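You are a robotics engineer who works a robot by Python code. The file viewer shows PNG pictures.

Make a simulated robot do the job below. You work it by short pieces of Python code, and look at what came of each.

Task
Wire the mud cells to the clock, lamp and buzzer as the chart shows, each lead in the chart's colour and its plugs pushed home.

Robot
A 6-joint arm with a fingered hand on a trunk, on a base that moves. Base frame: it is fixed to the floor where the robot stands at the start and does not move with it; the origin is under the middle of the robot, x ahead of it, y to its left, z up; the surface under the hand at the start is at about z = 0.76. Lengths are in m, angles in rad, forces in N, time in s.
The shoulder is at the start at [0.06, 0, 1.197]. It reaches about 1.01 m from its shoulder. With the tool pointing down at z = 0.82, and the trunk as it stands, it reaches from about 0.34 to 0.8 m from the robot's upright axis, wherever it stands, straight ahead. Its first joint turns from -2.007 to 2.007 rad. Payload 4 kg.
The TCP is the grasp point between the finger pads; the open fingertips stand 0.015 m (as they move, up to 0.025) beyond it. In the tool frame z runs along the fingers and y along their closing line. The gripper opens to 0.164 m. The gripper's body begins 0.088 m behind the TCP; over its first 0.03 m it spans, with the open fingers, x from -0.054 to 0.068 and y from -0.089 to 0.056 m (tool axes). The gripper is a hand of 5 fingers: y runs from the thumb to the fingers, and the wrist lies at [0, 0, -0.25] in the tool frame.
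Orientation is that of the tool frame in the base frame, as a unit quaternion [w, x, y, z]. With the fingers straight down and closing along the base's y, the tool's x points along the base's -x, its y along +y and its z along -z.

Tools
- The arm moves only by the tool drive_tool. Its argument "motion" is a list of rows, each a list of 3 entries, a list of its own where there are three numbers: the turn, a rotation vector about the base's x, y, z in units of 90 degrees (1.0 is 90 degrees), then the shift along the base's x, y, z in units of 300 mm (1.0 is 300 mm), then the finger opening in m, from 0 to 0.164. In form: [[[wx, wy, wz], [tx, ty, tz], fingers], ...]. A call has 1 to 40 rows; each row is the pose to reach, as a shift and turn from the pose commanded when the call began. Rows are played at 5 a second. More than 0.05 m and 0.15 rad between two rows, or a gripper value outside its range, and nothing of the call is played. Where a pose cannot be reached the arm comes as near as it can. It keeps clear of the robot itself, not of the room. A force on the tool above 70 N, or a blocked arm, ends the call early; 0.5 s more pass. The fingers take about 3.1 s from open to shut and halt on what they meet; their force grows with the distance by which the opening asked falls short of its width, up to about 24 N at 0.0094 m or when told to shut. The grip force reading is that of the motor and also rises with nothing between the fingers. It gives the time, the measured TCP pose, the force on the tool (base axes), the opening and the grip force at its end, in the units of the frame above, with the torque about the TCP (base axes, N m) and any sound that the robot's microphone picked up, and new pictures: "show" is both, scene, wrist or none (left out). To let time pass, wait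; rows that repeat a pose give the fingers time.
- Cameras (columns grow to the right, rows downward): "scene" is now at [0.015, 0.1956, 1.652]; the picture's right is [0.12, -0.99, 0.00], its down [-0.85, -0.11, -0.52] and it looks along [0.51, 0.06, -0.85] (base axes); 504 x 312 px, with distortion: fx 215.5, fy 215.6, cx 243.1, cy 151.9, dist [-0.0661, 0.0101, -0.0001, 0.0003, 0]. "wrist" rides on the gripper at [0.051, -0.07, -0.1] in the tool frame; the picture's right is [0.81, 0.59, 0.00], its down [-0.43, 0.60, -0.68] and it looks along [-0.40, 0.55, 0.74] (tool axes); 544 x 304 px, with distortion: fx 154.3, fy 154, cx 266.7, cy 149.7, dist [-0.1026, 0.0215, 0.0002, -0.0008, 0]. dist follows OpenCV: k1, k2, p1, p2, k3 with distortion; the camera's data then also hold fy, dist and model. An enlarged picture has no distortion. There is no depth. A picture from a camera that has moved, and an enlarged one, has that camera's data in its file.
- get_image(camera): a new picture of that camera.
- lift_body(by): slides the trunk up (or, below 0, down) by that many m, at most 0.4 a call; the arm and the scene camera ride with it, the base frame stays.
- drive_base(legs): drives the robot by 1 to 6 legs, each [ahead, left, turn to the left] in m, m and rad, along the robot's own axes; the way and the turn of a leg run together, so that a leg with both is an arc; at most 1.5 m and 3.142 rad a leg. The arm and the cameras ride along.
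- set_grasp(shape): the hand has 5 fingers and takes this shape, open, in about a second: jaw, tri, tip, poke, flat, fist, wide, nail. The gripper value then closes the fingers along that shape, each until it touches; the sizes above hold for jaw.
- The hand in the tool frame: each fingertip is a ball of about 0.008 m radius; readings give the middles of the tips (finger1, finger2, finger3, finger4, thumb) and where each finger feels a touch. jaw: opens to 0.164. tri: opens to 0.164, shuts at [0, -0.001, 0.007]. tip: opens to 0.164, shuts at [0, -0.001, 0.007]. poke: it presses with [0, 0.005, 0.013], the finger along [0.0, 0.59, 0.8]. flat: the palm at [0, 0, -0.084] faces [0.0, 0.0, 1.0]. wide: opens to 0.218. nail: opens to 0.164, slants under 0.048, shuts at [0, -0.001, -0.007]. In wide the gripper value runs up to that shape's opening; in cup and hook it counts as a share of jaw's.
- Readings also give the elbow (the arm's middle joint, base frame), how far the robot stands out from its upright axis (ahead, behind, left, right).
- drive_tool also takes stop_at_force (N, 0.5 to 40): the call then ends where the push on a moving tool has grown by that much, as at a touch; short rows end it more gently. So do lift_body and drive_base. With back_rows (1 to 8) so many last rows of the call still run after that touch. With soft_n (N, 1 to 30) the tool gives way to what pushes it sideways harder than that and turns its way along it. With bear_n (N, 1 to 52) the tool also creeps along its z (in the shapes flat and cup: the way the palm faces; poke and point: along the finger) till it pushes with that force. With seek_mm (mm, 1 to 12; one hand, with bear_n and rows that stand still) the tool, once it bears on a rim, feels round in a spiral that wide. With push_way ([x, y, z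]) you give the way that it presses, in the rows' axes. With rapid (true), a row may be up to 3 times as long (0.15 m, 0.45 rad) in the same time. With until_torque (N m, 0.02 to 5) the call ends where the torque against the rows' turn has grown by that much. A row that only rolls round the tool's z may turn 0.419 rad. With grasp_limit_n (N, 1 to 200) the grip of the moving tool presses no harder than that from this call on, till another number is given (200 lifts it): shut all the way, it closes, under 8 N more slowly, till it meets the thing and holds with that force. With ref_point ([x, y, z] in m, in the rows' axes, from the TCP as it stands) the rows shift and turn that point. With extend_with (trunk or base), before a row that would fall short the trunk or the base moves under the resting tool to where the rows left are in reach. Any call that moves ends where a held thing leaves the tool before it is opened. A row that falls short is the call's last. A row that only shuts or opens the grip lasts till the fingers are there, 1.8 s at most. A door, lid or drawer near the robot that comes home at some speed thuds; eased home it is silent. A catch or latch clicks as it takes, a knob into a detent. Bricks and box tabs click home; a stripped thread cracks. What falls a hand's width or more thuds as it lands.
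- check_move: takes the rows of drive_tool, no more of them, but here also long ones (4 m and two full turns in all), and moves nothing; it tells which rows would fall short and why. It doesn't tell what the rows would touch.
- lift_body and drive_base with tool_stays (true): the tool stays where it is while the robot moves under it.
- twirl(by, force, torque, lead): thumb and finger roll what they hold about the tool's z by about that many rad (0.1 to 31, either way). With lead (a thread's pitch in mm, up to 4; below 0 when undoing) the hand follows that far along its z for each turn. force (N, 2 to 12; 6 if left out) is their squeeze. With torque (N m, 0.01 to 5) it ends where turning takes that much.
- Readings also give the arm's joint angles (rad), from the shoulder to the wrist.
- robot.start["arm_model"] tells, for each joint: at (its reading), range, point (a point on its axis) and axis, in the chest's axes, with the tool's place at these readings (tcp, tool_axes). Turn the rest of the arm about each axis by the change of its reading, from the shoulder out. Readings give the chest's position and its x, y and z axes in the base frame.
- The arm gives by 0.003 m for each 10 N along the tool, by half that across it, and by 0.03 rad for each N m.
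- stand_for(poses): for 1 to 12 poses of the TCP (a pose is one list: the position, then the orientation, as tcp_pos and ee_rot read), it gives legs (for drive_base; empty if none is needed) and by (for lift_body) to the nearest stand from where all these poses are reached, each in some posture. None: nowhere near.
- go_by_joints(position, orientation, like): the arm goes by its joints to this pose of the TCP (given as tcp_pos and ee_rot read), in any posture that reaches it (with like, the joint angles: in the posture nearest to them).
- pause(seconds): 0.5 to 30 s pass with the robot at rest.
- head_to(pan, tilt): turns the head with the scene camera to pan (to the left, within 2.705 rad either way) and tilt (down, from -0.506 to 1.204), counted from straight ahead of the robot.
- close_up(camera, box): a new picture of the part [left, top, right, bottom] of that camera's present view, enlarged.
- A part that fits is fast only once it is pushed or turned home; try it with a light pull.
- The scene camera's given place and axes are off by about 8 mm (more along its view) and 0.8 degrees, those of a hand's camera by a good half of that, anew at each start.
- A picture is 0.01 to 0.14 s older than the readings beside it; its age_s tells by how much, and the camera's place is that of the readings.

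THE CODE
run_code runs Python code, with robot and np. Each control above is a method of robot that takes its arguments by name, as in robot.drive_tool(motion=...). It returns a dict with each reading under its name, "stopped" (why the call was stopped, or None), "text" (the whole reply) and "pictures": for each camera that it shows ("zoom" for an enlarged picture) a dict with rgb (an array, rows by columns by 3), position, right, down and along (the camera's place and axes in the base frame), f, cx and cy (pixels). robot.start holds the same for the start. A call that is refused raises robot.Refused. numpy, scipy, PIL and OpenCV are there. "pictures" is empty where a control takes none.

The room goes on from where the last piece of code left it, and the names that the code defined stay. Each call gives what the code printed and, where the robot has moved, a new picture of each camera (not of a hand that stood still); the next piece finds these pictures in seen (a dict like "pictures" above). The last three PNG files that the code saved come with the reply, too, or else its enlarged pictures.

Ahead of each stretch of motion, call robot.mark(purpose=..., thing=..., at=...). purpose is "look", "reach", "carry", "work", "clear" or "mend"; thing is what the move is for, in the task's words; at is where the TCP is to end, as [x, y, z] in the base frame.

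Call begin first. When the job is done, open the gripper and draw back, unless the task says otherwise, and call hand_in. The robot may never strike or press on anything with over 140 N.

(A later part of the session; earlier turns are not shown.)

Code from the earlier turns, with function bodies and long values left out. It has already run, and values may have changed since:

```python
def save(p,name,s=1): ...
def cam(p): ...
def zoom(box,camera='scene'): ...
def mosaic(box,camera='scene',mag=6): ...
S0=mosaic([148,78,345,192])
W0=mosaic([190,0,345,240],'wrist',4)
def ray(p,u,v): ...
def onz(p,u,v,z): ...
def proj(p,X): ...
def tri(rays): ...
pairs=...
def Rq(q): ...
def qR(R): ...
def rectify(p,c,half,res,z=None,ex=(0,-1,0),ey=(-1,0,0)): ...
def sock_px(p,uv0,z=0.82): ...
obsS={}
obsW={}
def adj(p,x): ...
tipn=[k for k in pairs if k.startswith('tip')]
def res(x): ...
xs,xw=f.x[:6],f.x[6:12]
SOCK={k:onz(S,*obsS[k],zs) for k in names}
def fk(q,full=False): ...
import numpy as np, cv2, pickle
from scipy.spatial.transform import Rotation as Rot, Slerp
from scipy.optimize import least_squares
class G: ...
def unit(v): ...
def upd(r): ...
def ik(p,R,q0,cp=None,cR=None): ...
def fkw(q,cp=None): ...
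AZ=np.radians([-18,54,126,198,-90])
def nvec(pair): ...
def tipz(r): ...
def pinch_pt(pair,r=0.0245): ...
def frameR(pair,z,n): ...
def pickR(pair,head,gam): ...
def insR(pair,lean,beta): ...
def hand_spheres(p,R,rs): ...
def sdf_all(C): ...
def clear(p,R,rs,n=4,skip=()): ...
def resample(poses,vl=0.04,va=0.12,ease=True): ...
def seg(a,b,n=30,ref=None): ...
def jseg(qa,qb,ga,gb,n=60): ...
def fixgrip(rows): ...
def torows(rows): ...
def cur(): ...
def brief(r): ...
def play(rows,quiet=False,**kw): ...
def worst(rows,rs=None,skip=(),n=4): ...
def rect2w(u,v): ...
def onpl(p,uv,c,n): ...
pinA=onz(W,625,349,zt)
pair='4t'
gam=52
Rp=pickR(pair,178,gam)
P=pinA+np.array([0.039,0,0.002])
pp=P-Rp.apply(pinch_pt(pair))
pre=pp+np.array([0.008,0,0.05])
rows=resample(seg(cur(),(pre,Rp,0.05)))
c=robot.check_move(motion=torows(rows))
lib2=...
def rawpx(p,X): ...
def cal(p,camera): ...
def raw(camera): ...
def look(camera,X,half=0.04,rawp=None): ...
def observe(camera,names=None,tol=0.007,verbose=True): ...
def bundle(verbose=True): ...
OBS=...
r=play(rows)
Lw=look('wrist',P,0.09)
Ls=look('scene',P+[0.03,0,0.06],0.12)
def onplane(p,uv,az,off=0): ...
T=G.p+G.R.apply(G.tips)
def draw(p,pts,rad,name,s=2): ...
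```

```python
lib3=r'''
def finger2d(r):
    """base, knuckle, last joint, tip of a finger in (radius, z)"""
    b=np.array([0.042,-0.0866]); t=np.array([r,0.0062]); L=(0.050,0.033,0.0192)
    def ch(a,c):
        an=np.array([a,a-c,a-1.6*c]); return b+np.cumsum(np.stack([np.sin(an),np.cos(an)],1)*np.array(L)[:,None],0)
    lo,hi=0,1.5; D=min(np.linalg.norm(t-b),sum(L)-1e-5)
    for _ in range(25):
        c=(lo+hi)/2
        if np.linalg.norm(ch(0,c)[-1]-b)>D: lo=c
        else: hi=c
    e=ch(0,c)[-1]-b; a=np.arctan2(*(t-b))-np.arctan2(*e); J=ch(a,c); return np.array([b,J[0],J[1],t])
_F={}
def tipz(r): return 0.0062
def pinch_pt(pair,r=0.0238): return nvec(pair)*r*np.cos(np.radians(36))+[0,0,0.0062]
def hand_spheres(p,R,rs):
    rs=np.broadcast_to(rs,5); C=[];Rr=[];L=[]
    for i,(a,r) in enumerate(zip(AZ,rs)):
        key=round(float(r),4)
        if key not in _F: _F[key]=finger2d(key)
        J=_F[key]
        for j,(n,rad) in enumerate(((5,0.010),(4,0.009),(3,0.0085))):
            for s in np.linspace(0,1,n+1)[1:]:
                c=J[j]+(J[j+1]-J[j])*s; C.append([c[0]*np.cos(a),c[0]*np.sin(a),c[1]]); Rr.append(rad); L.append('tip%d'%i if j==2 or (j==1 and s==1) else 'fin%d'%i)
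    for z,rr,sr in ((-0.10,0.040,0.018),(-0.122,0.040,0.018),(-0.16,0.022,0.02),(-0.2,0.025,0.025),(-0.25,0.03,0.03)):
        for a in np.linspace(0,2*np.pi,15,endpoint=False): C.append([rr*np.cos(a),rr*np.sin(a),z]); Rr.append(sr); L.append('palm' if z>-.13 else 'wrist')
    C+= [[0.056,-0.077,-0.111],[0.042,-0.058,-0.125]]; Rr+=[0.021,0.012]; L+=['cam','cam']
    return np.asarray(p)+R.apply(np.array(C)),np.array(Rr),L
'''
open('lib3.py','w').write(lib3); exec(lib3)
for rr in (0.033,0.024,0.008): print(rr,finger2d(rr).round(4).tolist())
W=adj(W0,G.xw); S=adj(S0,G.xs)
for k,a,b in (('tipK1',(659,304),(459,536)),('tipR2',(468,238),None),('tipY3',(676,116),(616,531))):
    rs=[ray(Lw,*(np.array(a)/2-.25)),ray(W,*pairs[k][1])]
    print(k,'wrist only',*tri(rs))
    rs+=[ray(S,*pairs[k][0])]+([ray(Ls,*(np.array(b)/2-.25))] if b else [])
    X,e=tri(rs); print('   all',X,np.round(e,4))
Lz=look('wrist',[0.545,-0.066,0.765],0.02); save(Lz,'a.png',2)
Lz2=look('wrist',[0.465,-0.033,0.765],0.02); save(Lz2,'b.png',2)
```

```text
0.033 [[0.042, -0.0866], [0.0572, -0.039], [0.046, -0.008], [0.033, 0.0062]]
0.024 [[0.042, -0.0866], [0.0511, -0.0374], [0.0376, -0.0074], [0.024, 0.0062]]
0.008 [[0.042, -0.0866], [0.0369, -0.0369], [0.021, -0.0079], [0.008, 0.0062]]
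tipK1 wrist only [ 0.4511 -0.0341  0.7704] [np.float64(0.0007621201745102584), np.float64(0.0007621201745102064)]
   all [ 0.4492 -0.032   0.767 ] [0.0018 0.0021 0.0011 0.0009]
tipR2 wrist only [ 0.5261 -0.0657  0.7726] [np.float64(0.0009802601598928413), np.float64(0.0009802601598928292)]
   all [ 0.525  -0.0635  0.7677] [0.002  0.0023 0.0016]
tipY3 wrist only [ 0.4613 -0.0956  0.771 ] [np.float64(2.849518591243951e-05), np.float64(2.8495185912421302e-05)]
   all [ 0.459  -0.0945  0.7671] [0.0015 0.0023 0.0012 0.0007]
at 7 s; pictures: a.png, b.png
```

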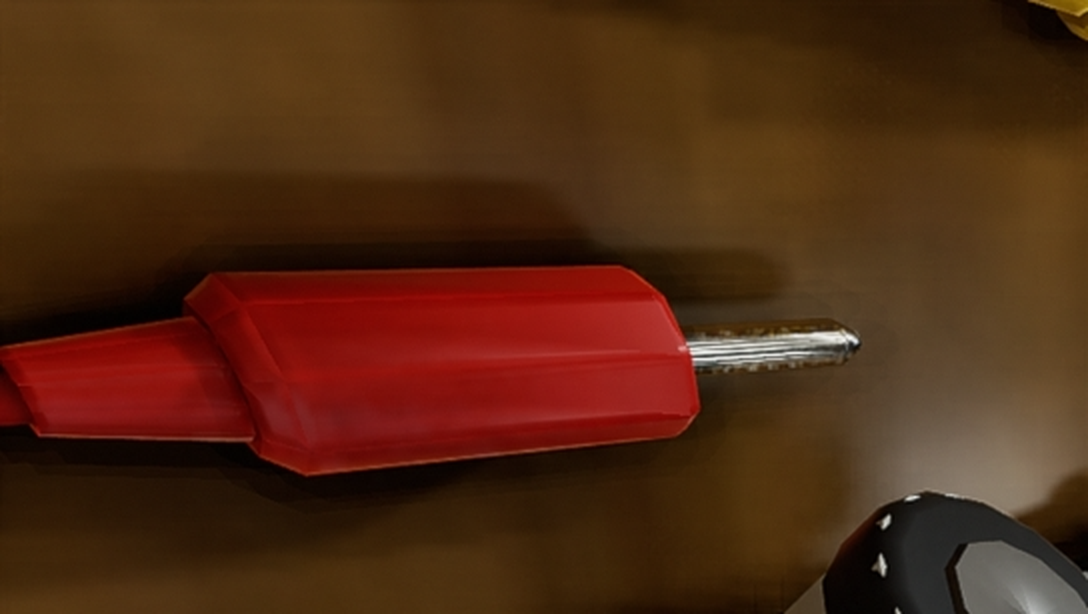

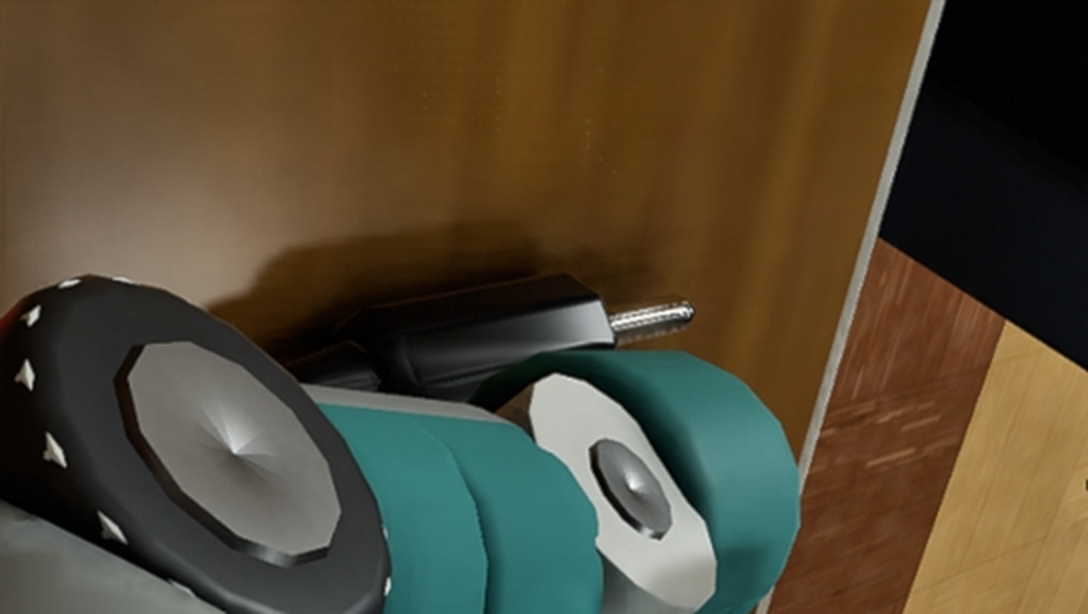

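```python
lib4=r'''
def addobs(camera,k,p,uv,shot,sig=0.0004,X=None):
    OBS.append(dict(cam=camera,k=k,p=p['nom'] if 'nom' in p else cam(p),uv=np.array(uv,float),shot=shot,sig=sig,X=X))
def bundle(verbose=True):
    ks=list(SOCK); xl=list(XL); shots=sorted({o['shot'] for o in OBS}); si={s:i for i,s in enumerate(shots)}; ki={k:i for i,k in enumerate(ks+xl)}
    n=len(OBS); A=np.array([np.stack([adj(o['p'],np.zeros(6))[a] for a in('right','down','along')],1) for o in OBS]); C=np.array([o['p']['position'] for o in OBS])
    xy=np.array([(o['uv']-[o['p']['cx'],o['p']['cy']])/o['p']['f'] for o in OBS]); isw=np.array([o['cam']=='wrist' for o in OBS])
    K=np.array([ki.get(o['k'],0) for o in OBS]); SI=np.array([si[o['shot']] for o in OBS]); sig=np.array([o.get('sig',0.00012) for o in OBS])
    fx=np.array([o.get('X') is not None for o in OBS]); XF=np.array([o['X'] if o.get('X') is not None else np.zeros(3) for o in OBS]); m=53+3*len(xl)
    def f(x):
        xs,xw=x[:6],x[6:12]; X=np.r_[np.c_[x[13:53].reshape(20,2),np.full(20,x[12])],x[53:m].reshape(-1,3)]; e=x[m:].reshape(-1,6)
        d=np.where(isw[:,None],xw,xs)+e[SI]
        L=np.einsum('nij,ni->nj',A,np.where(fx[:,None],XF,X[K])-C)-d[:,:3]; L=Rot.from_rotvec(d[:,3:]).inv().apply(L)
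        sg=np.hypot(sig/L[:,2],0.0002)[:,None]
        return np.r_[((L[:,:2]/L[:,2:]-xy)/sg).ravel(),xs[:3]/[.005,.005,.008],xs[3:]/.009,xw[:3]/.003,xw[3:]/.005,(e/[.0004,.0004,.0004,.0012,.0012,.0012]).ravel()]
    x0=np.r_[G.xs,G.xw,SOCK['LOAM+'][2],np.array([SOCK[k][:2] for k in ks]).ravel(),np.array([XL[k] for k in xl]).ravel(),np.zeros(6*len(shots))]
    s=least_squares(f,x0,loss='soft_l1',x_scale=0.001); x=s.x; sd=np.sqrt(np.diag(np.linalg.inv(s.jac.T@s.jac)))
    old=SOCK['LOAM+'].copy(); G.xs,G.xw=x[:6],x[6:12]; G.fun=s.fun[:2*n].reshape(-1,2); G.e=dict(zip(shots,x[m:].reshape(-1,6)))
    for i,k in enumerate(ks): SOCK[k]=np.r_[x[13+2*i:15+2*i],x[12]]
    for i,k in enumerate(xl): XL[k]=x[53+3*i:56+3*i]
    if verbose:
        print('xs',np.round(G.xs*1000,1),'xw',np.round(G.xw*1000,1),'sd',np.round(sd[6:12]*1000,1),'\nLOAM+',SOCK['LOAM+'],'moved',np.round((SOCK['LOAM+']-old)*1000,1),'sd',np.round(sd[[13+2*ki['LOAM+'],14+2*ki['LOAM+'],12]]*1000,1),'rms',np.sqrt(np.mean(s.fun[:2*n]**2)).round(2),'shot rms',np.sqrt(np.mean(s.fun[2*n+12:]**2)).round(2))
def px2(u,v): return np.array([u,v])/2-0.25
'''
open('lib4.py','w').write(lib4); exec(lib4)
print(G.shot)
XL={k:onz(S,*pairs[k][0],0.766) for k in tipn}
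for k in tipn: addobs('scene',k,S0,pairs[k][0],1,0.0008); addobs('wrist',k,W0,pairs[k][1],2,0.0005)
addobs('wrist','tipK1',Lz2,px2(694,310),5,0.0003); addobs('wrist','tipR2',Lz,px2(861,342),5,0.0003); addobs('wrist','tipY3',Lw,px2(676,116),5,0.0005)
addobs('scene','tipK1',Ls,px2(459,536),6,0.0006); addobs('scene','tipY3',Ls,px2(616,531),6,0.0006); addobs('scene','tipY4',Ls,px2(738,411),6,0.0006)
Lt=look('scene',G.p,0.05); Lu=look('wrist',G.p,0.035)
for i,uv in ((0,(588,351)),(1,(505,354)),(2,(398,321))): addobs('scene','f',Lt,px2(*uv),6,0.001,T[i])
for i,uv in ((2,(553,468)),(1,(792,338)),(3,(303,341))): addobs('wrist','f',Lu,px2(*uv),5,0.001,T[i])
bundle(); print(XL); print(G.fun[-22:].round(1).tolist())
```

```text
6
xs [ 5.6  0.5 10.2  6.8  5.7 -3.4] xw [ 0.3  0.5 -3.   9.3 -4.6  0.6] sd [0.7 0.7 1.4 2.1 2.9 2.6] 
LOAM+ [0.5898 0.247  0.8225] moved [-0.3 -5.3  4. ] sd [1.4 1.6 0.9] rms 0.41 shot rms 0.33
{'tipR5': array([ 0.4469, -0.1649,  0.7681]), 'tipY4': array([ 0.5198, -0.1503,  0.767 ]), 'tipY3': array([ 0.4606, -0.097 ,  0.7681]), 'tipR2': array([ 0.5266, -0.0663,  0.7691]), 'tipK1': array([ 0.4509, -0.0347,  0.7681])}
[[-0.2, -0.1], [-0.0, -0.1], [-0.3, 0.2], [0.2, -0.5], [-0.2, -0.0], [0.9, 0.1], [0.6, -0.4], [0.4, -0.9], [0.1, 0.9], [-0.0, -0.3], [0.1, 0.0], [-0.3, 0.4], [0.1, -0.7], [-0.4, -1.2], [-0.1, -0.7], [-0.1, -1.2], [-1.3, -0.4], [0.0, -1.1], [0.4, 0.0], [0.2, -1.2], [-1.2, 0.2], [1.9, -0.4]]
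at 7 s; pictures: 085_zoom.png, 087_zoom.png
```

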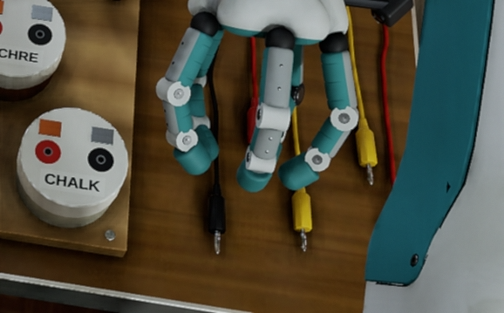

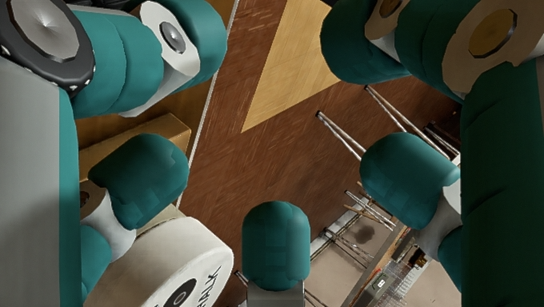

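```python
def sync(): G.cpos,G.cRt=G.p.copy(),G.R
G.zt=0.762; sync()
pair='4t'; gam=46; head=179; hv=np.array([np.cos(np.radians(head)),np.sin(np.radians(head)),0])
Rp=pickR(pair,head,gam); P=XL['tipK1']-hv*0.038; P[2]=G.zt+0.0085; pp=P-Rp.apply(pinch_pt(pair))
print(pp,clear(pp+[0,0,0.003],Rp,0.029))
rows=resample(seg(cur(),(pp+[0,0,0.016],Rp,0.042)),vl=0.015)
r=play(rows); T=G.p+G.R.apply(G.tips); print(T[3:],(T[3]+T[4])/2-P)
draw(look('wrist',P,0.045),[P+hv*0.038-[0,0,0.0025],T[3],T[4]],[0.002,0.008,0.008],'a.png'); draw(look('scene',P,0.045),[P+hv*0.038-[0,0,0.0025],T[3],T[4]],[0.002,0.008,0.008],'b.png')
```

```text
[ 0.48   -0.0352  0.7887] [(-0.0, 'table', 'tip3'), (14.9, 'CHALK', 'fin2'), (19.1, 'board', 'fin3'), (62.3, 'BUZZER', 'palm')]
clock 8.6 | tcp_pos [0.4787, -0.0348, 0.8049] | force [0.5, 0.2, -0.1] | torque [0.0, -0.04, 0.02] | finger_gap 0.0438 | finger_force 0.3 | joint angles [0.073, 1.054, 0.0, 1.698, -0.044, 1.197, -2.538]
    {"joints allow a turn about the tool's z of": [5.411, -0.349]}
    off target mm [-1.3  0.4  0.2] deg [-0.05  0.58  0.04]
[[ 0.4912 -0.0183  0.784 ]
 [ 0.4902 -0.0528  0.7828]] [ 0.0018 -0.0002  0.0129]
at 9 s; pictures: scene, wrist, a.png, b.png
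```

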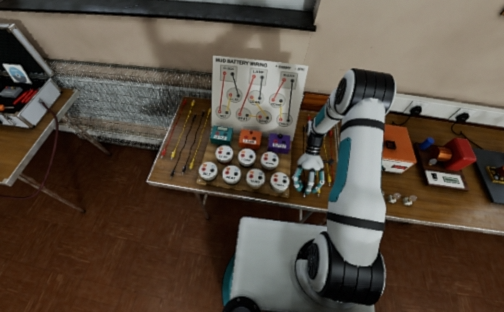

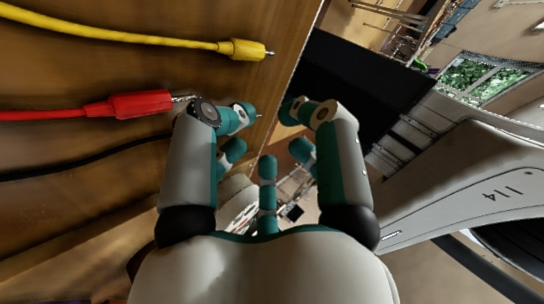

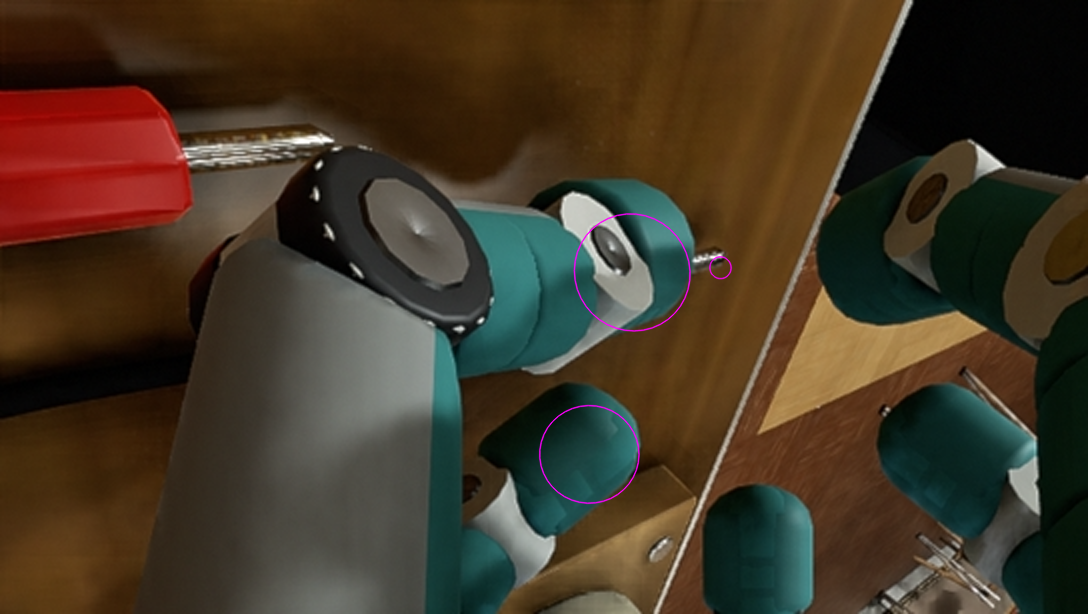

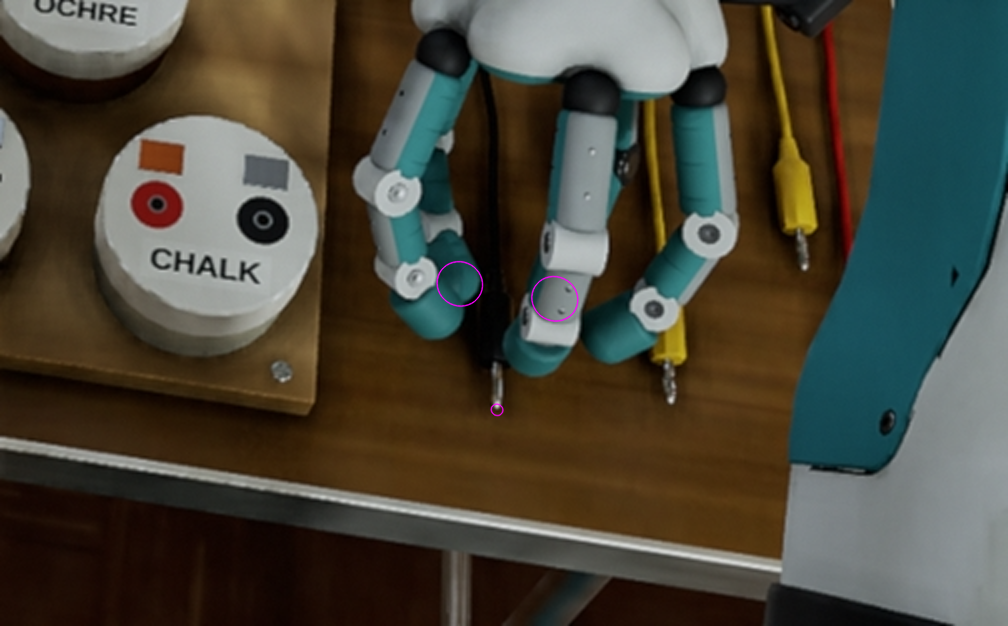

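```python
sync(); rows=[(G.p+[0.001*k/4,0,-0.017*k/4],G.R,0.042) for k in range(1,5)]
r=play(rows,stop_at_force=2.0); print(r['text']); T=G.p+G.R.apply(G.tips); print(T[3:])
```

```text
clock 10.1 | stopped stopped in row 4: the force on the tool changed by as much as was asked; the commanded pose now lies on the row's line, as far along as the tool got | tcp_pos [0.4806, -0.0345, 0.7906] | force [-0.5, 0.2, 1.0] | torque [-0.02, 0.01, -0.01] | finger_gap 0.0427 | finger_force 0.0 | joint angles [0.073, 1.089, 0.0, 1.672, -0.044, 1.187, -2.538]
    {"joints allow a turn about the tool's z of": [5.411, -0.349], 'stopped in row 4': "the force on the tool changed by as much as was asked; the commanded pose now lies on the row's line, as far along as the tool got"}
    off target mm [0.9 0.3 2.7] deg [ 0.05 -0.09 -0.02]
clock: 10.1
tcp_pos: [0.4806, -0.0345, 0.7906]
ee_rot: [-0.35, -0.41, 0.822, 0.182]
force: [-0.5, 0.2, 1.0]
torque: [-0.02, 0.01, -0.01]
finger_gap: 0.0427
finger_force: 0.0
shape: jaw
fingertips: [[0.0271, -0.0089, 0.0056], [0.0172, 0.0233, 0.0063], [-0.017, 0.0235, 0.0068], [-0.0279, -0.0096, 0.0063], [-0.0003, -0.0301, 0.0057]]
joint angles: [0.073, 1.089, 0.0, 1.672, -0.044, 1.187, -2.538]
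elbow: [0.4744, -0.0269, 1.3234]
joints allow a turn about the tool's z of: [5.411, -0.349]
trunk travel left (down, up): [-0.725, 0.265]
robot x, y, heading: [0.0846, -0.0007, -0.002]
stands out: [0.633, 0.321, 0.308, 0.308]
chest position: [0.0875, 0.0005, 1.1963]
chest axes: [[1.0, -0.001, -0.0019], [0.001, 1.0, -0.0007], [0.0019, 0.0007, 1.0]]
head pan, tilt: [0.126, 1.025]
stopped in row 4: the force on the tool changed by as much as was asked; the commanded pose now lies on the row's line, as far along as the tool got
[[ 0.493  -0.0178  0.7687]
 [ 0.4931 -0.0522  0.7689]]
at 10 s; pictures: scene, wrist
```

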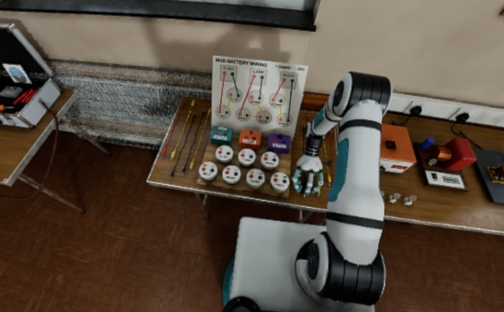

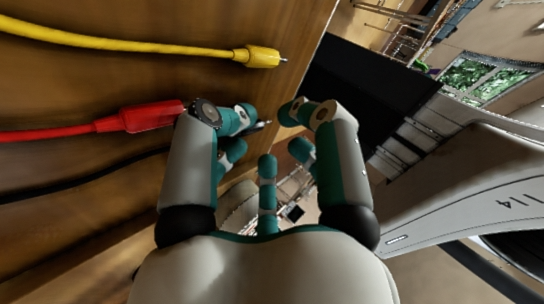

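```python
G.zt=0.7605; sync(); p0=G.p.copy()
rows=[(p0+[0,0,-0.0015],G.R,0.036),(p0+[0,0,-0.003],G.R,0.031),(p0+[0,0,-0.003],G.R,0.0),(p0+[0,0,-0.003],G.R,0.0)]
r=play(rows,grasp_limit_n=10); print(r['text']); T=G.p+G.R.apply(G.tips); print(T[3:],np.linalg.norm(T[3]-T[4]))
save(look('wrist',P+hv*0.01,0.035),'a.png',2); save(look('scene',P,0.045),'b.png',2)
```

```text
clock 12.0 | tcp_pos [0.482, -0.0337, 0.7893] | force [-0.8, 0.6, 0.9] | torque [0.0, -0.04, -0.01] | finger_gap 0.006 | finger_force 0.0 | joint angles [0.073, 1.096, 0.0, 1.667, -0.044, 1.185, -2.538]
    {'mean force': [0.17, 0.19, 0.6], 'touch': [None, None, None, [-0.0151, -0.007, 0.0145], [-0.003, -0.0111, 0.0127]], "joints allow a turn about the tool's z of": [5.411, -0.349]}
    off target mm [1.4 0.8 1.7] deg [0. 0. 0.]
clock: 12.0
tcp_pos: [0.482, -0.0337, 0.7893]
ee_rot: [-0.35, -0.41, 0.822, 0.182]
force: [-0.8, 0.6, 0.9]
mean force: [0.17, 0.19, 0.6]
torque: [0.0, -0.04, -0.01]
finger_gap: 0.006
finger_force: 0.0
shape: jaw
fingertips: [[0.0124, -0.0047, 0.0073], [0.0071, 0.009, 0.0077], [-0.0073, 0.0096, 0.0069], [-0.018, -0.0033, 0.0079], [-0.0003, -0.0111, 0.0074]]
touch: [-, -, -, [-0.0151, -0.007, 0.0145], [-0.003, -0.0111, 0.0127]]
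joint angles: [0.073, 1.096, 0.0, 1.667, -0.044, 1.185, -2.538]
elbow: [0.4756, -0.0242, 1.3224]
joints allow a turn about the tool's z of: [5.411, -0.349]
trunk travel left (down, up): [-0.725, 0.265]
robot x, y, heading: [0.0846, -0.0007, -0.002]
stands out: [0.633, 0.321, 0.308, 0.308]
chest position: [0.0875, 0.0005, 1.1964]
chest axes: [[1.0, -0.001, -0.0018], [0.001, 1.0, -0.0007], [0.0018, 0.0007, 1.0]]
head pan, tilt: [0.126, 1.025]
[[ 0.4856 -0.0211  0.7742]
 [ 0.4828 -0.04    0.7776]] 0.019348901777620355
at 12 s; pictures: scene, wrist, a.png, b.png
```

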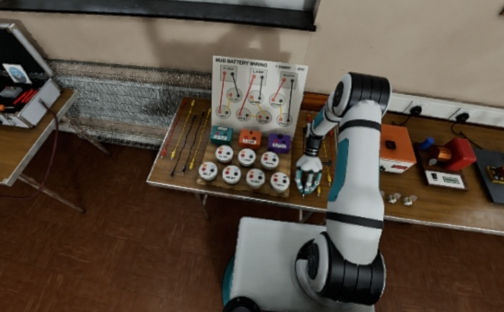

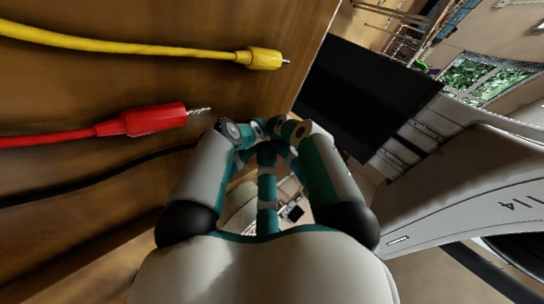

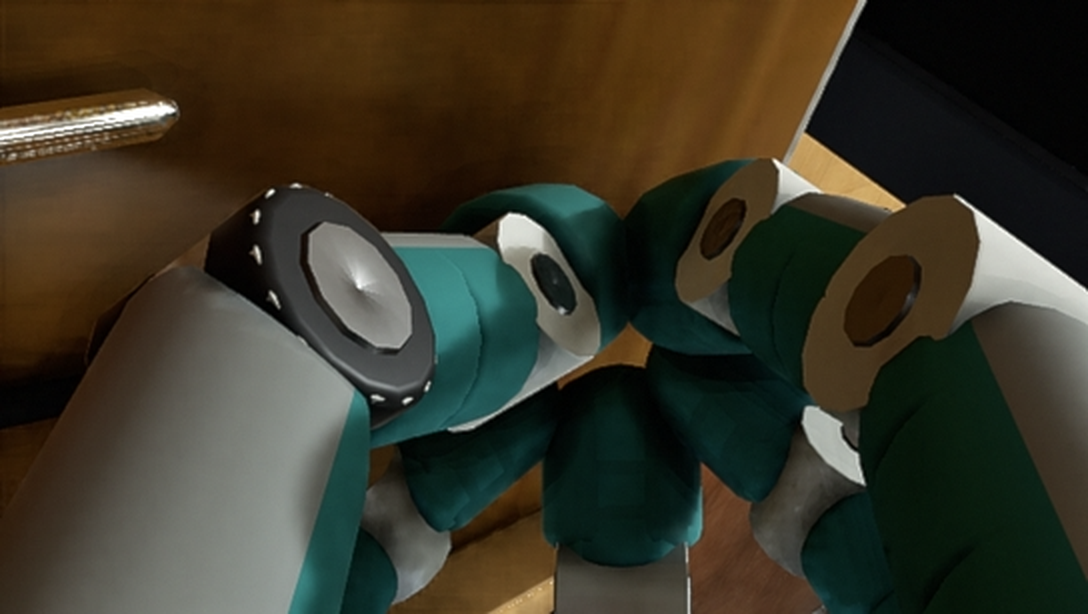

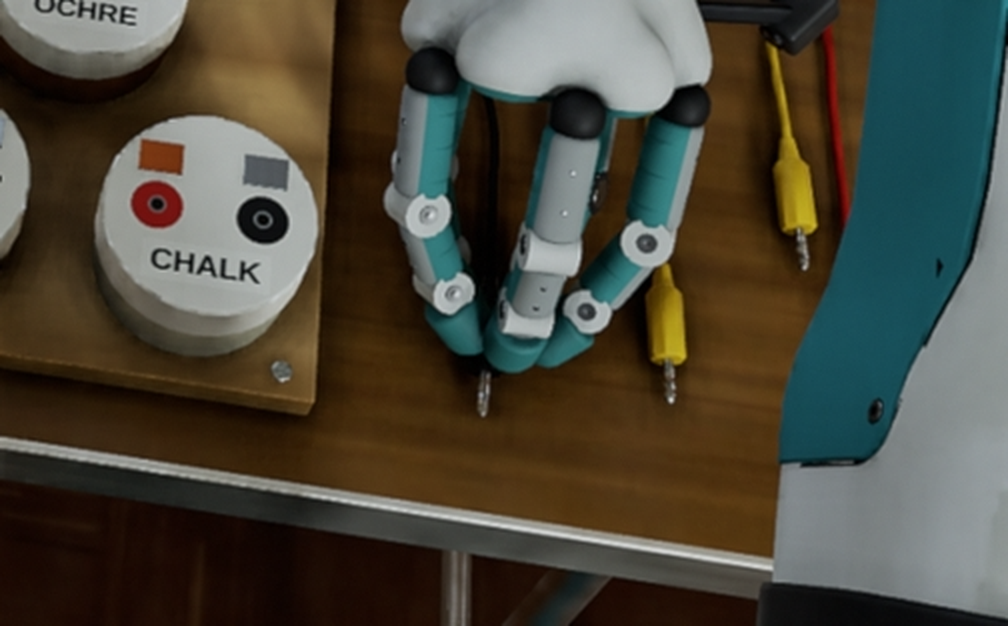

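```python
sync(); robot.mark(purpose='mend',thing='near plug of the black lead',at=[0.485,-0.031,0.87])
Rv=Rq([0,0,1,0]); a=cur(); a=(a[0],a[1],0.0); G.cg=0.0
b=(a[0]+[0,0,0.025],a[1],0.02); c=(np.array([0.487,-0.032,0.865]),Rv,0.06)
rows=resample(seg(a,b)+seg(b,c)[1:]); print(len(rows),worst(rows[1:]))
r=play(rows)
r=upd(robot.set_grasp(shape='tip')); G.cg=0.164; print(r['text'])
observe('wrist'); observe('scene')
Lw=look('wrist',[0.475,-0.031,0.7665],0.04); Ls=look('scene',[0.475,-0.031,0.7665],0.04); save(Lw,'a.png',2); save(Ls,'b.png',2)
```

```text
14 [(23.0, 'table', 'tip3', 0), (27.7, 'CHALK', 'fin2', 0), (34.3, 'board', 'fin3', 0), (65.3, 'BUZZER', 'palm', 0)]
clock 15.5 | tcp_pos [0.4869, -0.0327, 0.863] | force [-1.0, 0.4, 0.1] | torque [-0.04, 0.0, -0.01] | finger_gap 0.0615 | finger_force 0.0 | joint angles [0.093, 0.473, 0.0, 2.396, -0.019, 0.269, -1.649]
    {"joints allow a turn about the tool's z of": [4.538, -1.396]}
    off target mm [-0.1 -0.7 -2. ] deg [-0.34 -0.11  0.23]
clock: 16.4
tcp_pos: [0.487, -0.0328, 0.863]
ee_rot: [0.0, -0.003, 1.0, -0.003]
force: [-0.9, 0.4, 0.1]
torque: [0.01, 0.0, -0.02]
finger_gap: 0.1547
finger_force: 0.2
shape: tip
fingertips: [[0.1092, -0.0348, -0.0074], [0.0535, 0.0723, 0.0074], [-0.0521, 0.0716, 0.0075], [-0.1052, -0.0336, -0.0042], [0.0004, -0.0895, 0.007]]
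joint angles: [0.093, 0.473, 0.0, 2.396, -0.019, 0.271, -1.651]
elbow: [0.3397, -0.0174, 1.4923]
trunk travel left (down, up): [-0.725, 0.265]
robot x, y, heading: [0.0846, -0.0007, -0.002]
stands out: [0.52, 0.321, 0.308, 0.308]
chest position: [0.0868, 0.0016, 1.1968]
chest axes: [[1.0, -0.001, -0.0011], [0.001, 1.0, -0.0007], [0.0011, 0.0007, 1.0]]
head pan, tilt: [0.126, 1.025]
wrist {'CHALK+': [-0.7, -4.2], 'CHALK-': [-0.7, -3.4]}
scene {'CHALK+': [0.5, -0.1], 'CHALK-': [0.5, -0.1], 'OCHRE+': [0.3, -0.2], 'OCHRE-': [0.4, -0.2], 'BUZZER+': [0.4, -0.2], 'BUZZER-': [0.5, -0.2], 'SAND+': [0.3, -0.2], 'SAND-': [0.2, -0.2], 'LOAM+': [0.4, -0.2], 'LOAM-': [0.3, -0.2], 'LAMP+': [0.3, 0.0], 'LAMP-': [0.3, 0.0], 'CLAY+': [0.4, -0.0], 'CLAY-': [0.4, -0.0], 'CLOCK+': [0.5, -0.0], 'CLOCK-': [0.4, -0.0], 'PEAT+': [0.3, -0.2], 'PEAT-': [0.3, -0.1], 'SILT+': [0.4, -0.1], 'SILT-': [0.4, -0.2]}
at 16 s; pictures: scene, wrist, a.png, b.png
```

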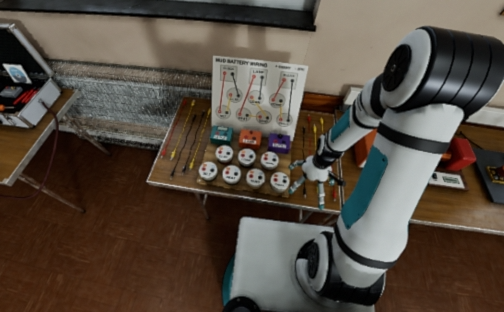

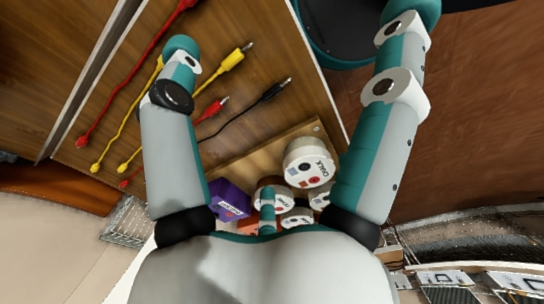

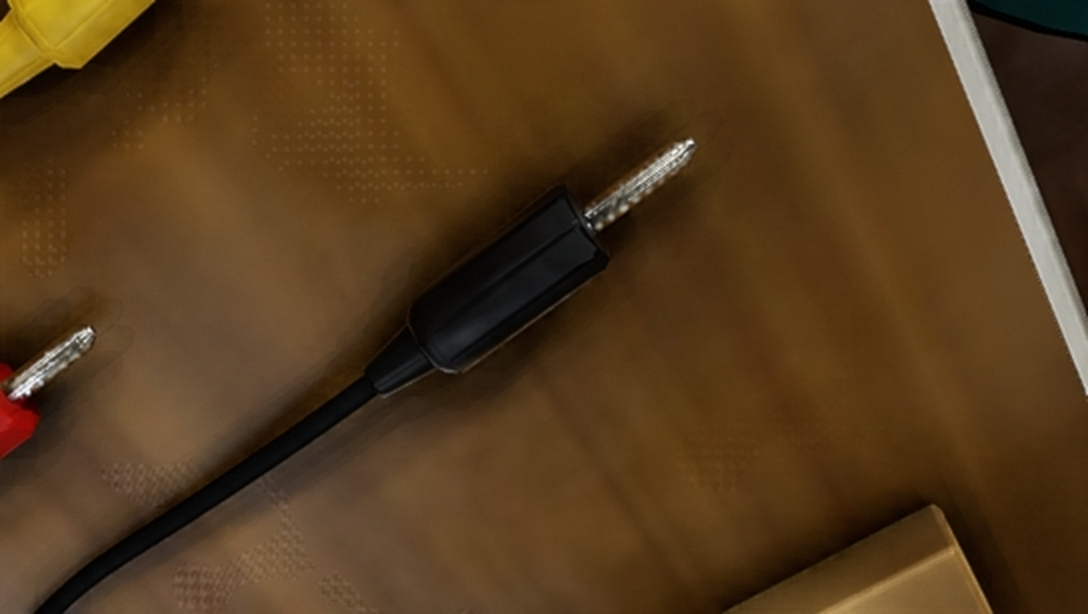

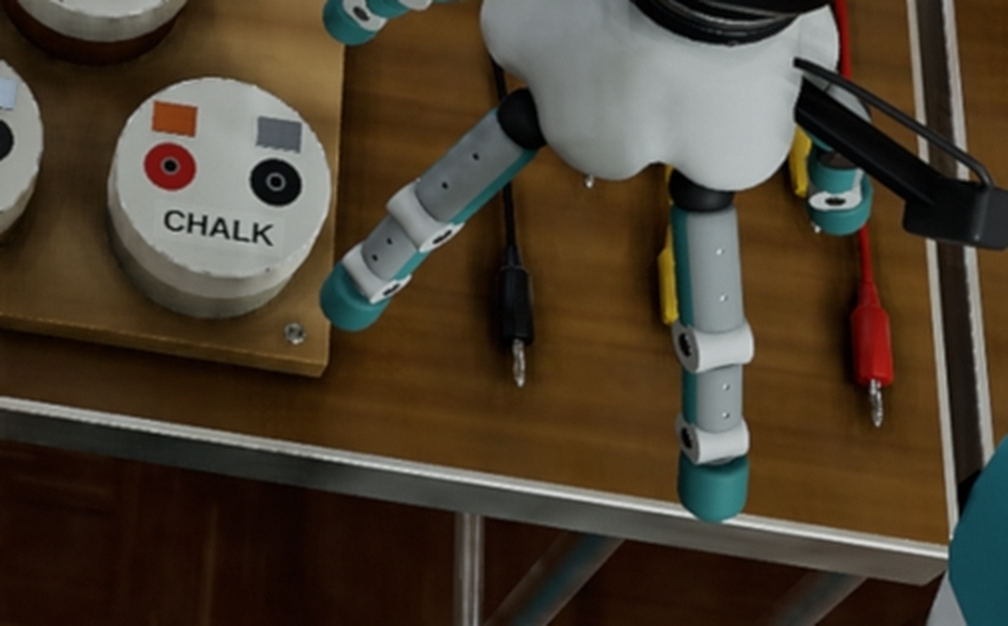

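```python
addobs('wrist','tipR2',Lw,px2(95,328),7,0.0003)
XL['tipK1b']=onz(Lw,*px2(694,140),0.7665); addobs('wrist','tipK1b',Lw,px2(694,140),7,0.0003); addobs('scene','tipK1b',Ls,px2(520,387),8,0.0006)
addobs('scene','tipR5',Ls,px2(878,427),8,0.0006)
bundle(); print(XL); print(G.fun[-28:].round(1).tolist())
Lw=look('wrist',[0.475,-0.031,0.7665],0.04)
im,X=rectify(Lw,[0.475,-0.031,0.7665],(0.02,0.04),0.0001); save(im,'a.png')
Lc=look('wrist',SOCK['CHALK-']+[0,0,-0.02],0.05); save(Lc,'b.png',2)
```

```text
xs [ 5.4  1.5  4.7  8.6  4.4 -2.4] xw [ 0.3  0.8 -5.1  7.8 -6.6  0.5] sd [0.7 0.8 1.1 2.  2.8 2.6] 
LOAM+ [0.5911 0.2486 0.8217] moved [ 1.3  1.6 -0.8] sd [1.3 1.4 0.8] rms 0.41 shot rms 0.56
{'tipR5': array([ 0.4466, -0.1661,  0.7663]), 'tipY4': array([ 0.5202, -0.1514,  0.7652]), 'tipY3': array([ 0.4606, -0.0977,  0.7669]), 'tipR2': array([ 0.527 , -0.0665,  0.7672]), 'tipK1': array([ 0.4509, -0.0348,  0.767 ]), 'tipK1b': array([ 0.4455, -0.0384,  0.7662])}
[[-1.4, 0.0], [2.7, -0.5], [0.2, 0.1], [0.1, 0.1], [0.2, 0.4], [0.3, 0.4], [-0.2, -0.1], [-0.2, 0.0], [-0.2, -0.0], [0.0, 0.1], [-0.1, -0.1], [-0.3, -0.4], [-0.2, 0.1], [-0.2, -0.1], [0.4, -0.1], [0.4, -0.2], [0.2, 0.1], [0.2, 0.0], [0.1, 0.4], [0.1, -0.1], [-0.1, -0.0], [-0.1, -0.1], [-0.1, 0.1], [-0.2, 0.1], [-0.4, 0.3], [0.1, -0.2], [-0.2, -0.5], [-0.1, -0.6]]
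at 16 s; pictures: a.png, b.png
```

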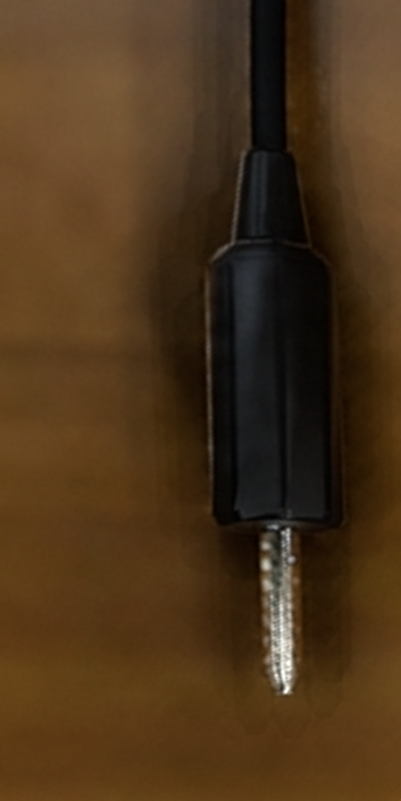

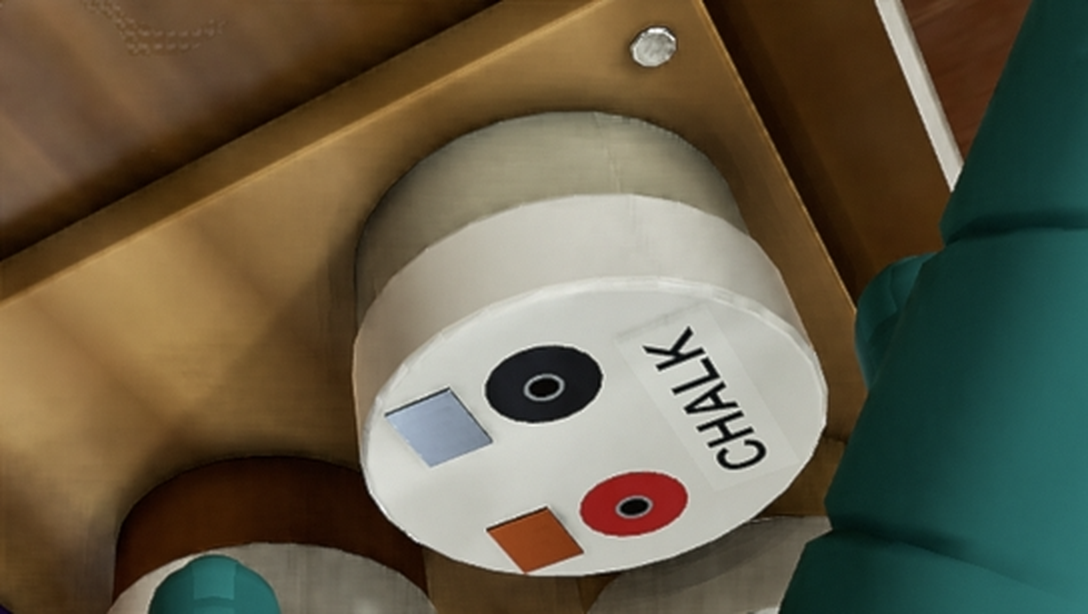

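```python
lib5=r'''
def finger2d(r,z=0.0065):
    b=np.array([0.042,-0.0866]); t=np.array([r,z]); L=(0.050,0.033,0.0192) if r<0.07 else (0.052,0.034,0.021)
    def ch(a,c):
        an=np.array([a,a-c,a-1.6*c]); return b+np.cumsum(np.stack([np.sin(an),np.cos(an)],1)*np.array(L)[:,None],0)
    lo,hi=0,1.5; D=min(np.linalg.norm(t-b),sum(L)-1e-5)
    for _ in range(25):
        c=(lo+hi)/2
        if np.linalg.norm(ch(0,c)[-1]-b)>D: lo=c
        else: hi=c
    e=ch(0,c)[-1]-b; a=np.arctan2(*(t-b))-np.arctan2(*e); J=ch(a,c); return np.array([b,J[0],J[1],t])
_H={}
def hand_local(r):
    key=round(float(r),3)
    if key in _H: return _H[key]
    C=[];Rr=[];L=[]
    for i,a in enumerate(AZ):
        sp=i in (0,3); J=finger2d(0.1165,-0.01) if sp else finger2d(key)
        for j,(n,rad) in enumerate(((6,0.010),(4,0.009),(3,0.0085))):
            for s in np.linspace(0,1,n+1)[1:]:
                c=J[j]+(J[j+1]-J[j])*s; C.append([c[0]*np.cos(a),c[0]*np.sin(a),c[1]]); Rr.append(rad)
                L.append('spare%d'%i if sp else 'tip%d'%i if j==2 else 'fin%d'%i)
    for z,rr,sr in ((-0.10,0.040,0.018),(-0.122,0.040,0.018),(-0.16,0.022,0.02),(-0.2,0.025,0.025),(-0.25,0.03,0.03)):
        for a in np.linspace(0,2*np.pi,15,endpoint=False): C.append([rr*np.cos(a),rr*np.sin(a),z]); Rr.append(sr); L.append('palm' if z>-.13 else 'wrist')
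    C+= [[0.056,-0.077,-0.111],[0.042,-0.058,-0.125]]; Rr+=[0.021,0.012]; L+=['cam','cam']
    _H[key]=(np.array(C),np.array(Rr),L); return _H[key]
def hand_spheres(p,R,r):
    C,Rr,L=hand_local(r); return np.asarray(p)+R.apply(C),Rr,L
def hvec(h): return np.array([np.cos(np.radians(h)),np.sin(np.radians(h)),0])
UP=np.array([0,0,1.])
def downR(h):
    """fingers straight down, tool x toward heading h"""
    x=hvec(h); return Rot.from_matrix(np.stack([x,np.cross(-UP,x),-UP],1))
'''
open('lib5.py','w').write(lib5); exec(lib5)
tipA=np.array([0.4454,-0.0393,0.7665]); head=181.5; P=tipA-hvec(head)*0.0315
Rp=downR(head); pp=np.r_[P[:2],G.zt+0.015]
robot.mark(purpose='reach',thing='near plug of the black lead',at=[float(v) for v in pp])
sync(); a=cur(); b=(pp+[0,0,0.07],Rp,0.06); c=(pp+[0,0,0.018],Rp,0.028)
rows=resample(seg(a,b)+seg(b,c)[1:],vl=0.015); print(len(rows),worst(rows),clear(pp,Rp,0.022,5))
r=play(rows); print(G.tips); save(look('wrist',P,0.04),'a.png',2); save(look('scene',P,0.06),'b.png',2)
```

```text
15 [(18.0, 'table', 'tip1', 14), (30.8, 'CHALK', 'fin2', 14), (35.1, 'board', 'fin2', 14), (59.3, 'OCHRE', 'tip2', 0)] [(0.0, 'table', 'tip1'), (27.1, 'board', 'fin2'), (29.8, 'CHALK', 'fin2'), (96.6, 'OCHRE', 'fin2'), (115.9, 'BUZZER', 'spare3')]
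clock 19.9 | tcp_pos [0.4756, -0.0399, 0.7932] | force [0.5, -0.1, 0.0] | torque [0.0, -0.02, 0.01] | finger_gap 0.0301 | finger_force 0.1 | joint angles [0.122, 0.695, 0.0, 2.353, 0.024, 0.094, -1.74]
    {"joints allow a turn about the tool's z of": [4.712, -1.396]}
    off target mm [-1.3 -1.4 -0.3] deg [ 0.11  0.12 -0.24]
[[ 0.1125 -0.0368 -0.0098]
 [ 0.0132  0.0175  0.0058]
 [-0.0128  0.0173  0.0058]
 [-0.1102 -0.0359 -0.0091]
 [ 0.0003 -0.0195  0.0052]]
at 20 s; pictures: scene, wrist, a.png, b.png
```

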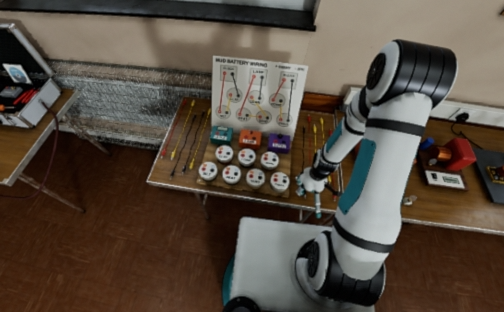

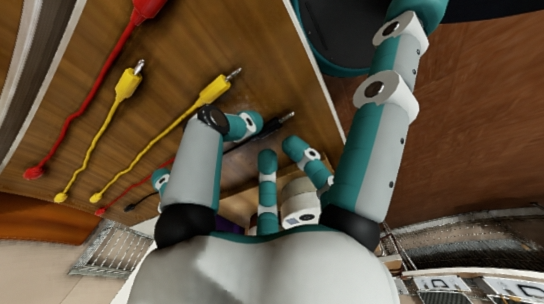

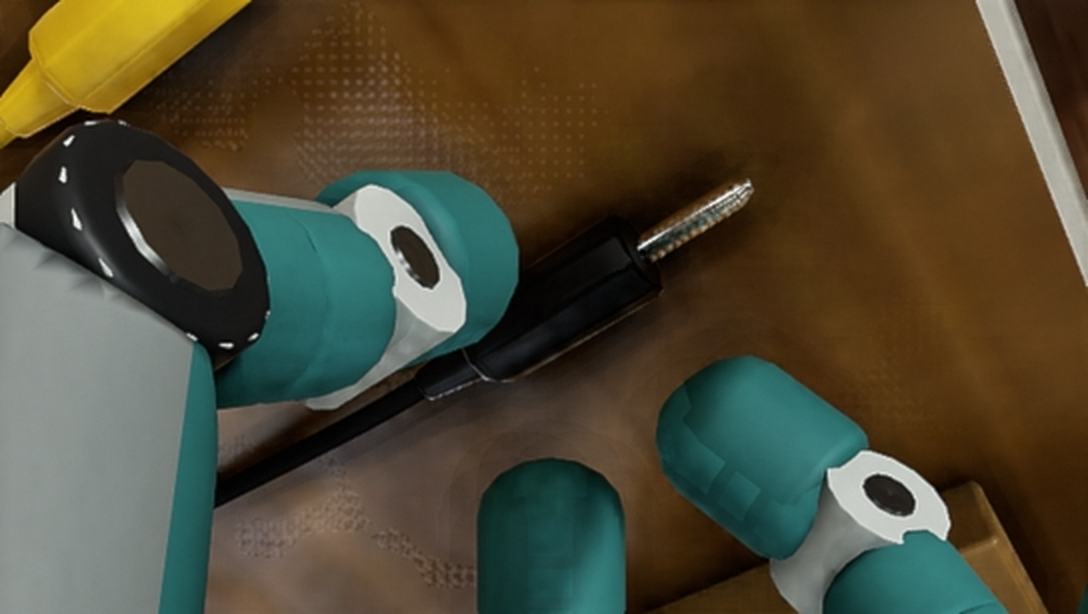

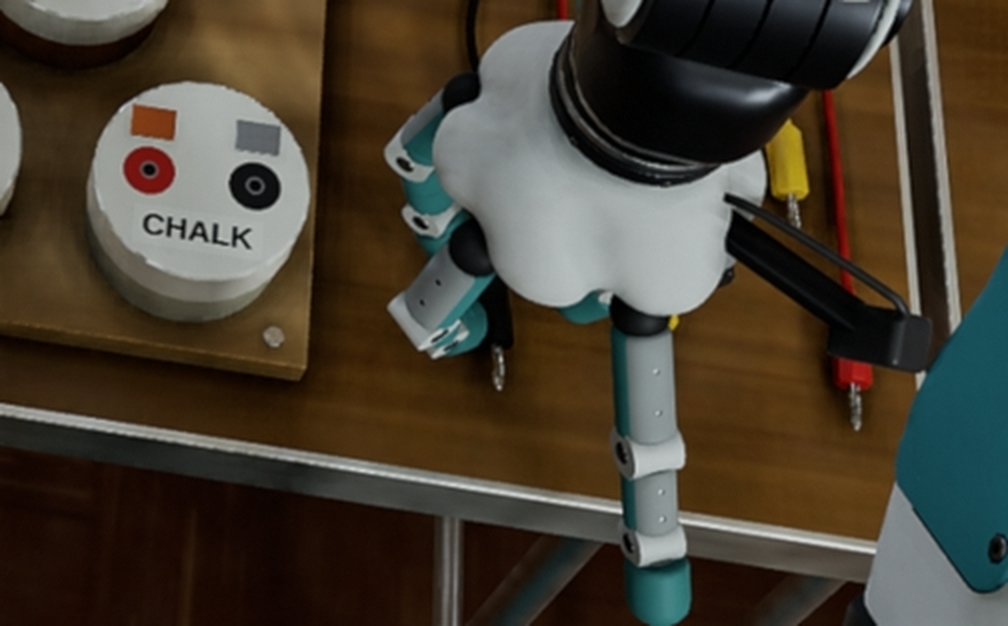

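```python
Lw=look('wrist',P,0.04)
t=onz(Lw,*px2(751,184),0.7665); b=onz(Lw,*px2(420,389),0.7665); head=np.degrees(np.arctan2(*(t-b)[[1,0]])); print(t,b,np.linalg.norm(t-b),head)
sync(); Rp=downR(head); P=t-hvec(head)*0.0315; pp=P-Rp.apply([0,-0.0012,0]); pp[2]=G.zt+0.0135
print(pp-G.p)
a=cur(); b_=(pp+[0,0,0.008],Rp,G.cg); c=(pp-[0,0,0.003],Rp,G.cg)
r=play([b_,(pp+[0,0,0.003],Rp,G.cg),c],stop_at_force=2.5); print(G.p+G.R.apply(G.tips[[1,2,4]]))
```

```text
[ 0.4443 -0.0398  0.7665] [ 0.4989 -0.038   0.7665] 0.054620444298925735 -178.16936949670068
[ 0.0002  0.0023 -0.0192]
clock 21.5 | stopped stopped in row 3: the force on the tool changed by as much as was asked; the commanded pose now lies on the row's line, as far along as the tool got | tcp_pos [0.4749, -0.0367, 0.7757] | force [0.3, -0.4, 0.9] | torque [-0.02, -0.02, -0.01] | finger_gap 0.0284 | finger_force 0.0 | joint angles [0.113, 0.75, 0.0, 2.335, 0.075, 0.049, -1.792]
    {'touch': [None, [0.0163, 0.0137, 0.016], None, None, None], "joints allow a turn about the tool's z of": [4.887, -1.571], 'stopped in row 3': "the force on the tool changed by as much as was asked; the commanded pose now lies on the row's line, as far along as the tool got"}
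    off target mm [-0.9  0.9  4.7] deg [ 0.23 -0.23  0.  ]
[[ 0.4616 -0.0193  0.7685]
 [ 0.4871 -0.0192  0.7697]
 [ 0.4751 -0.059   0.7693]]
at 22 s; pictures: scene, wrist, 132_zoom.png
```

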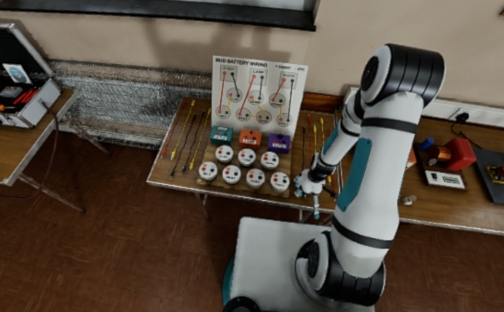

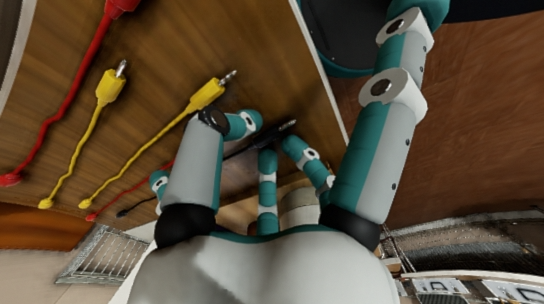

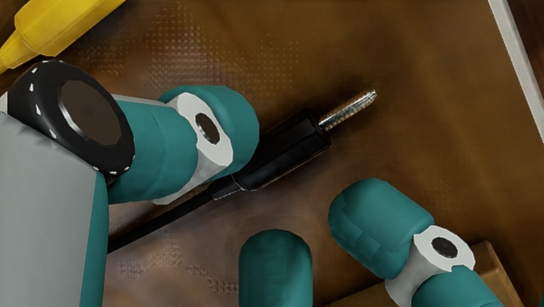

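```python
sync()
r=play([(G.p,G.R,G.cg)]*2+[(G.p,G.R,0.0)]*3,grasp_limit_n=7,bear_n=3); print(r['text']); print(G.p+G.R.apply(G.tips[[1,2,4]]))
save(look('wrist',P,0.035),'a.png',2)
```

```text
clock 23.0 | tcp_pos [0.4772, -0.0374, 0.7767] | force [-0.6, -1.3, 2.5] | torque [-0.03, -0.02, -0.02] | finger_gap 0.0098 | finger_force 7.0 | joint angles [0.115, 0.75, 0.0, 2.334, 0.07, 0.051, -1.787]
    {'mean force': [-0.14, 0.3, 3.76], 'touch': [None, [0.0088, 0.0052, 0.0087], [-0.008, 0.005, 0.008], None, [0.0012, -0.0107, 0.0117]], "joints allow a turn about the tool's z of": [4.887, -1.571]}
    off target mm [ 2.3 -0.7  1. ] deg [0. 0. 0.]
clock: 23.0
tcp_pos: [0.4772, -0.0374, 0.7767]
ee_rot: [0.002, -0.016, 1.0, 0.002]
force: [-0.6, -1.3, 2.5]
mean force: [-0.14, 0.3, 3.76]
torque: [-0.03, -0.02, -0.02]
finger_gap: 0.0098
finger_force: 7.0
shape: tip
fingertips: [[0.1119, -0.0359, -0.0112], [0.0083, 0.0112, 0.0067], [-0.0076, 0.0121, 0.0079], [-0.1134, -0.036, -0.0112], [-0.0003, -0.0134, 0.0073]]
touch: [-, [0.0088, 0.0052, 0.0087], [-0.008, 0.005, 0.008], -, [0.0012, -0.0107, 0.0117]]
joint angles: [0.115, 0.75, 0.0, 2.334, 0.07, 0.051, -1.787]
elbow: [0.4105, -0.029, 1.431]
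joints allow a turn about the tool's z of: [4.887, -1.571]
trunk travel left (down, up): [-0.725, 0.265]
robot x, y, heading: [0.0845, -0.0007, -0.002]
stands out: [0.518, 0.321, 0.308, 0.308]
chest position: [0.0868, 0.0015, 1.1968]
chest axes: [[1.0, -0.001, -0.0011], [0.001, 1.0, -0.0007], [0.0011, 0.0007, 1.0]]
head pan, tilt: [0.126, 1.025]
[[ 0.4686 -0.0264  0.77  ]
 [ 0.4844 -0.025   0.7689]
 [ 0.478  -0.0508  0.7693]]
at 23 s; pictures: scene, wrist, a.png
```

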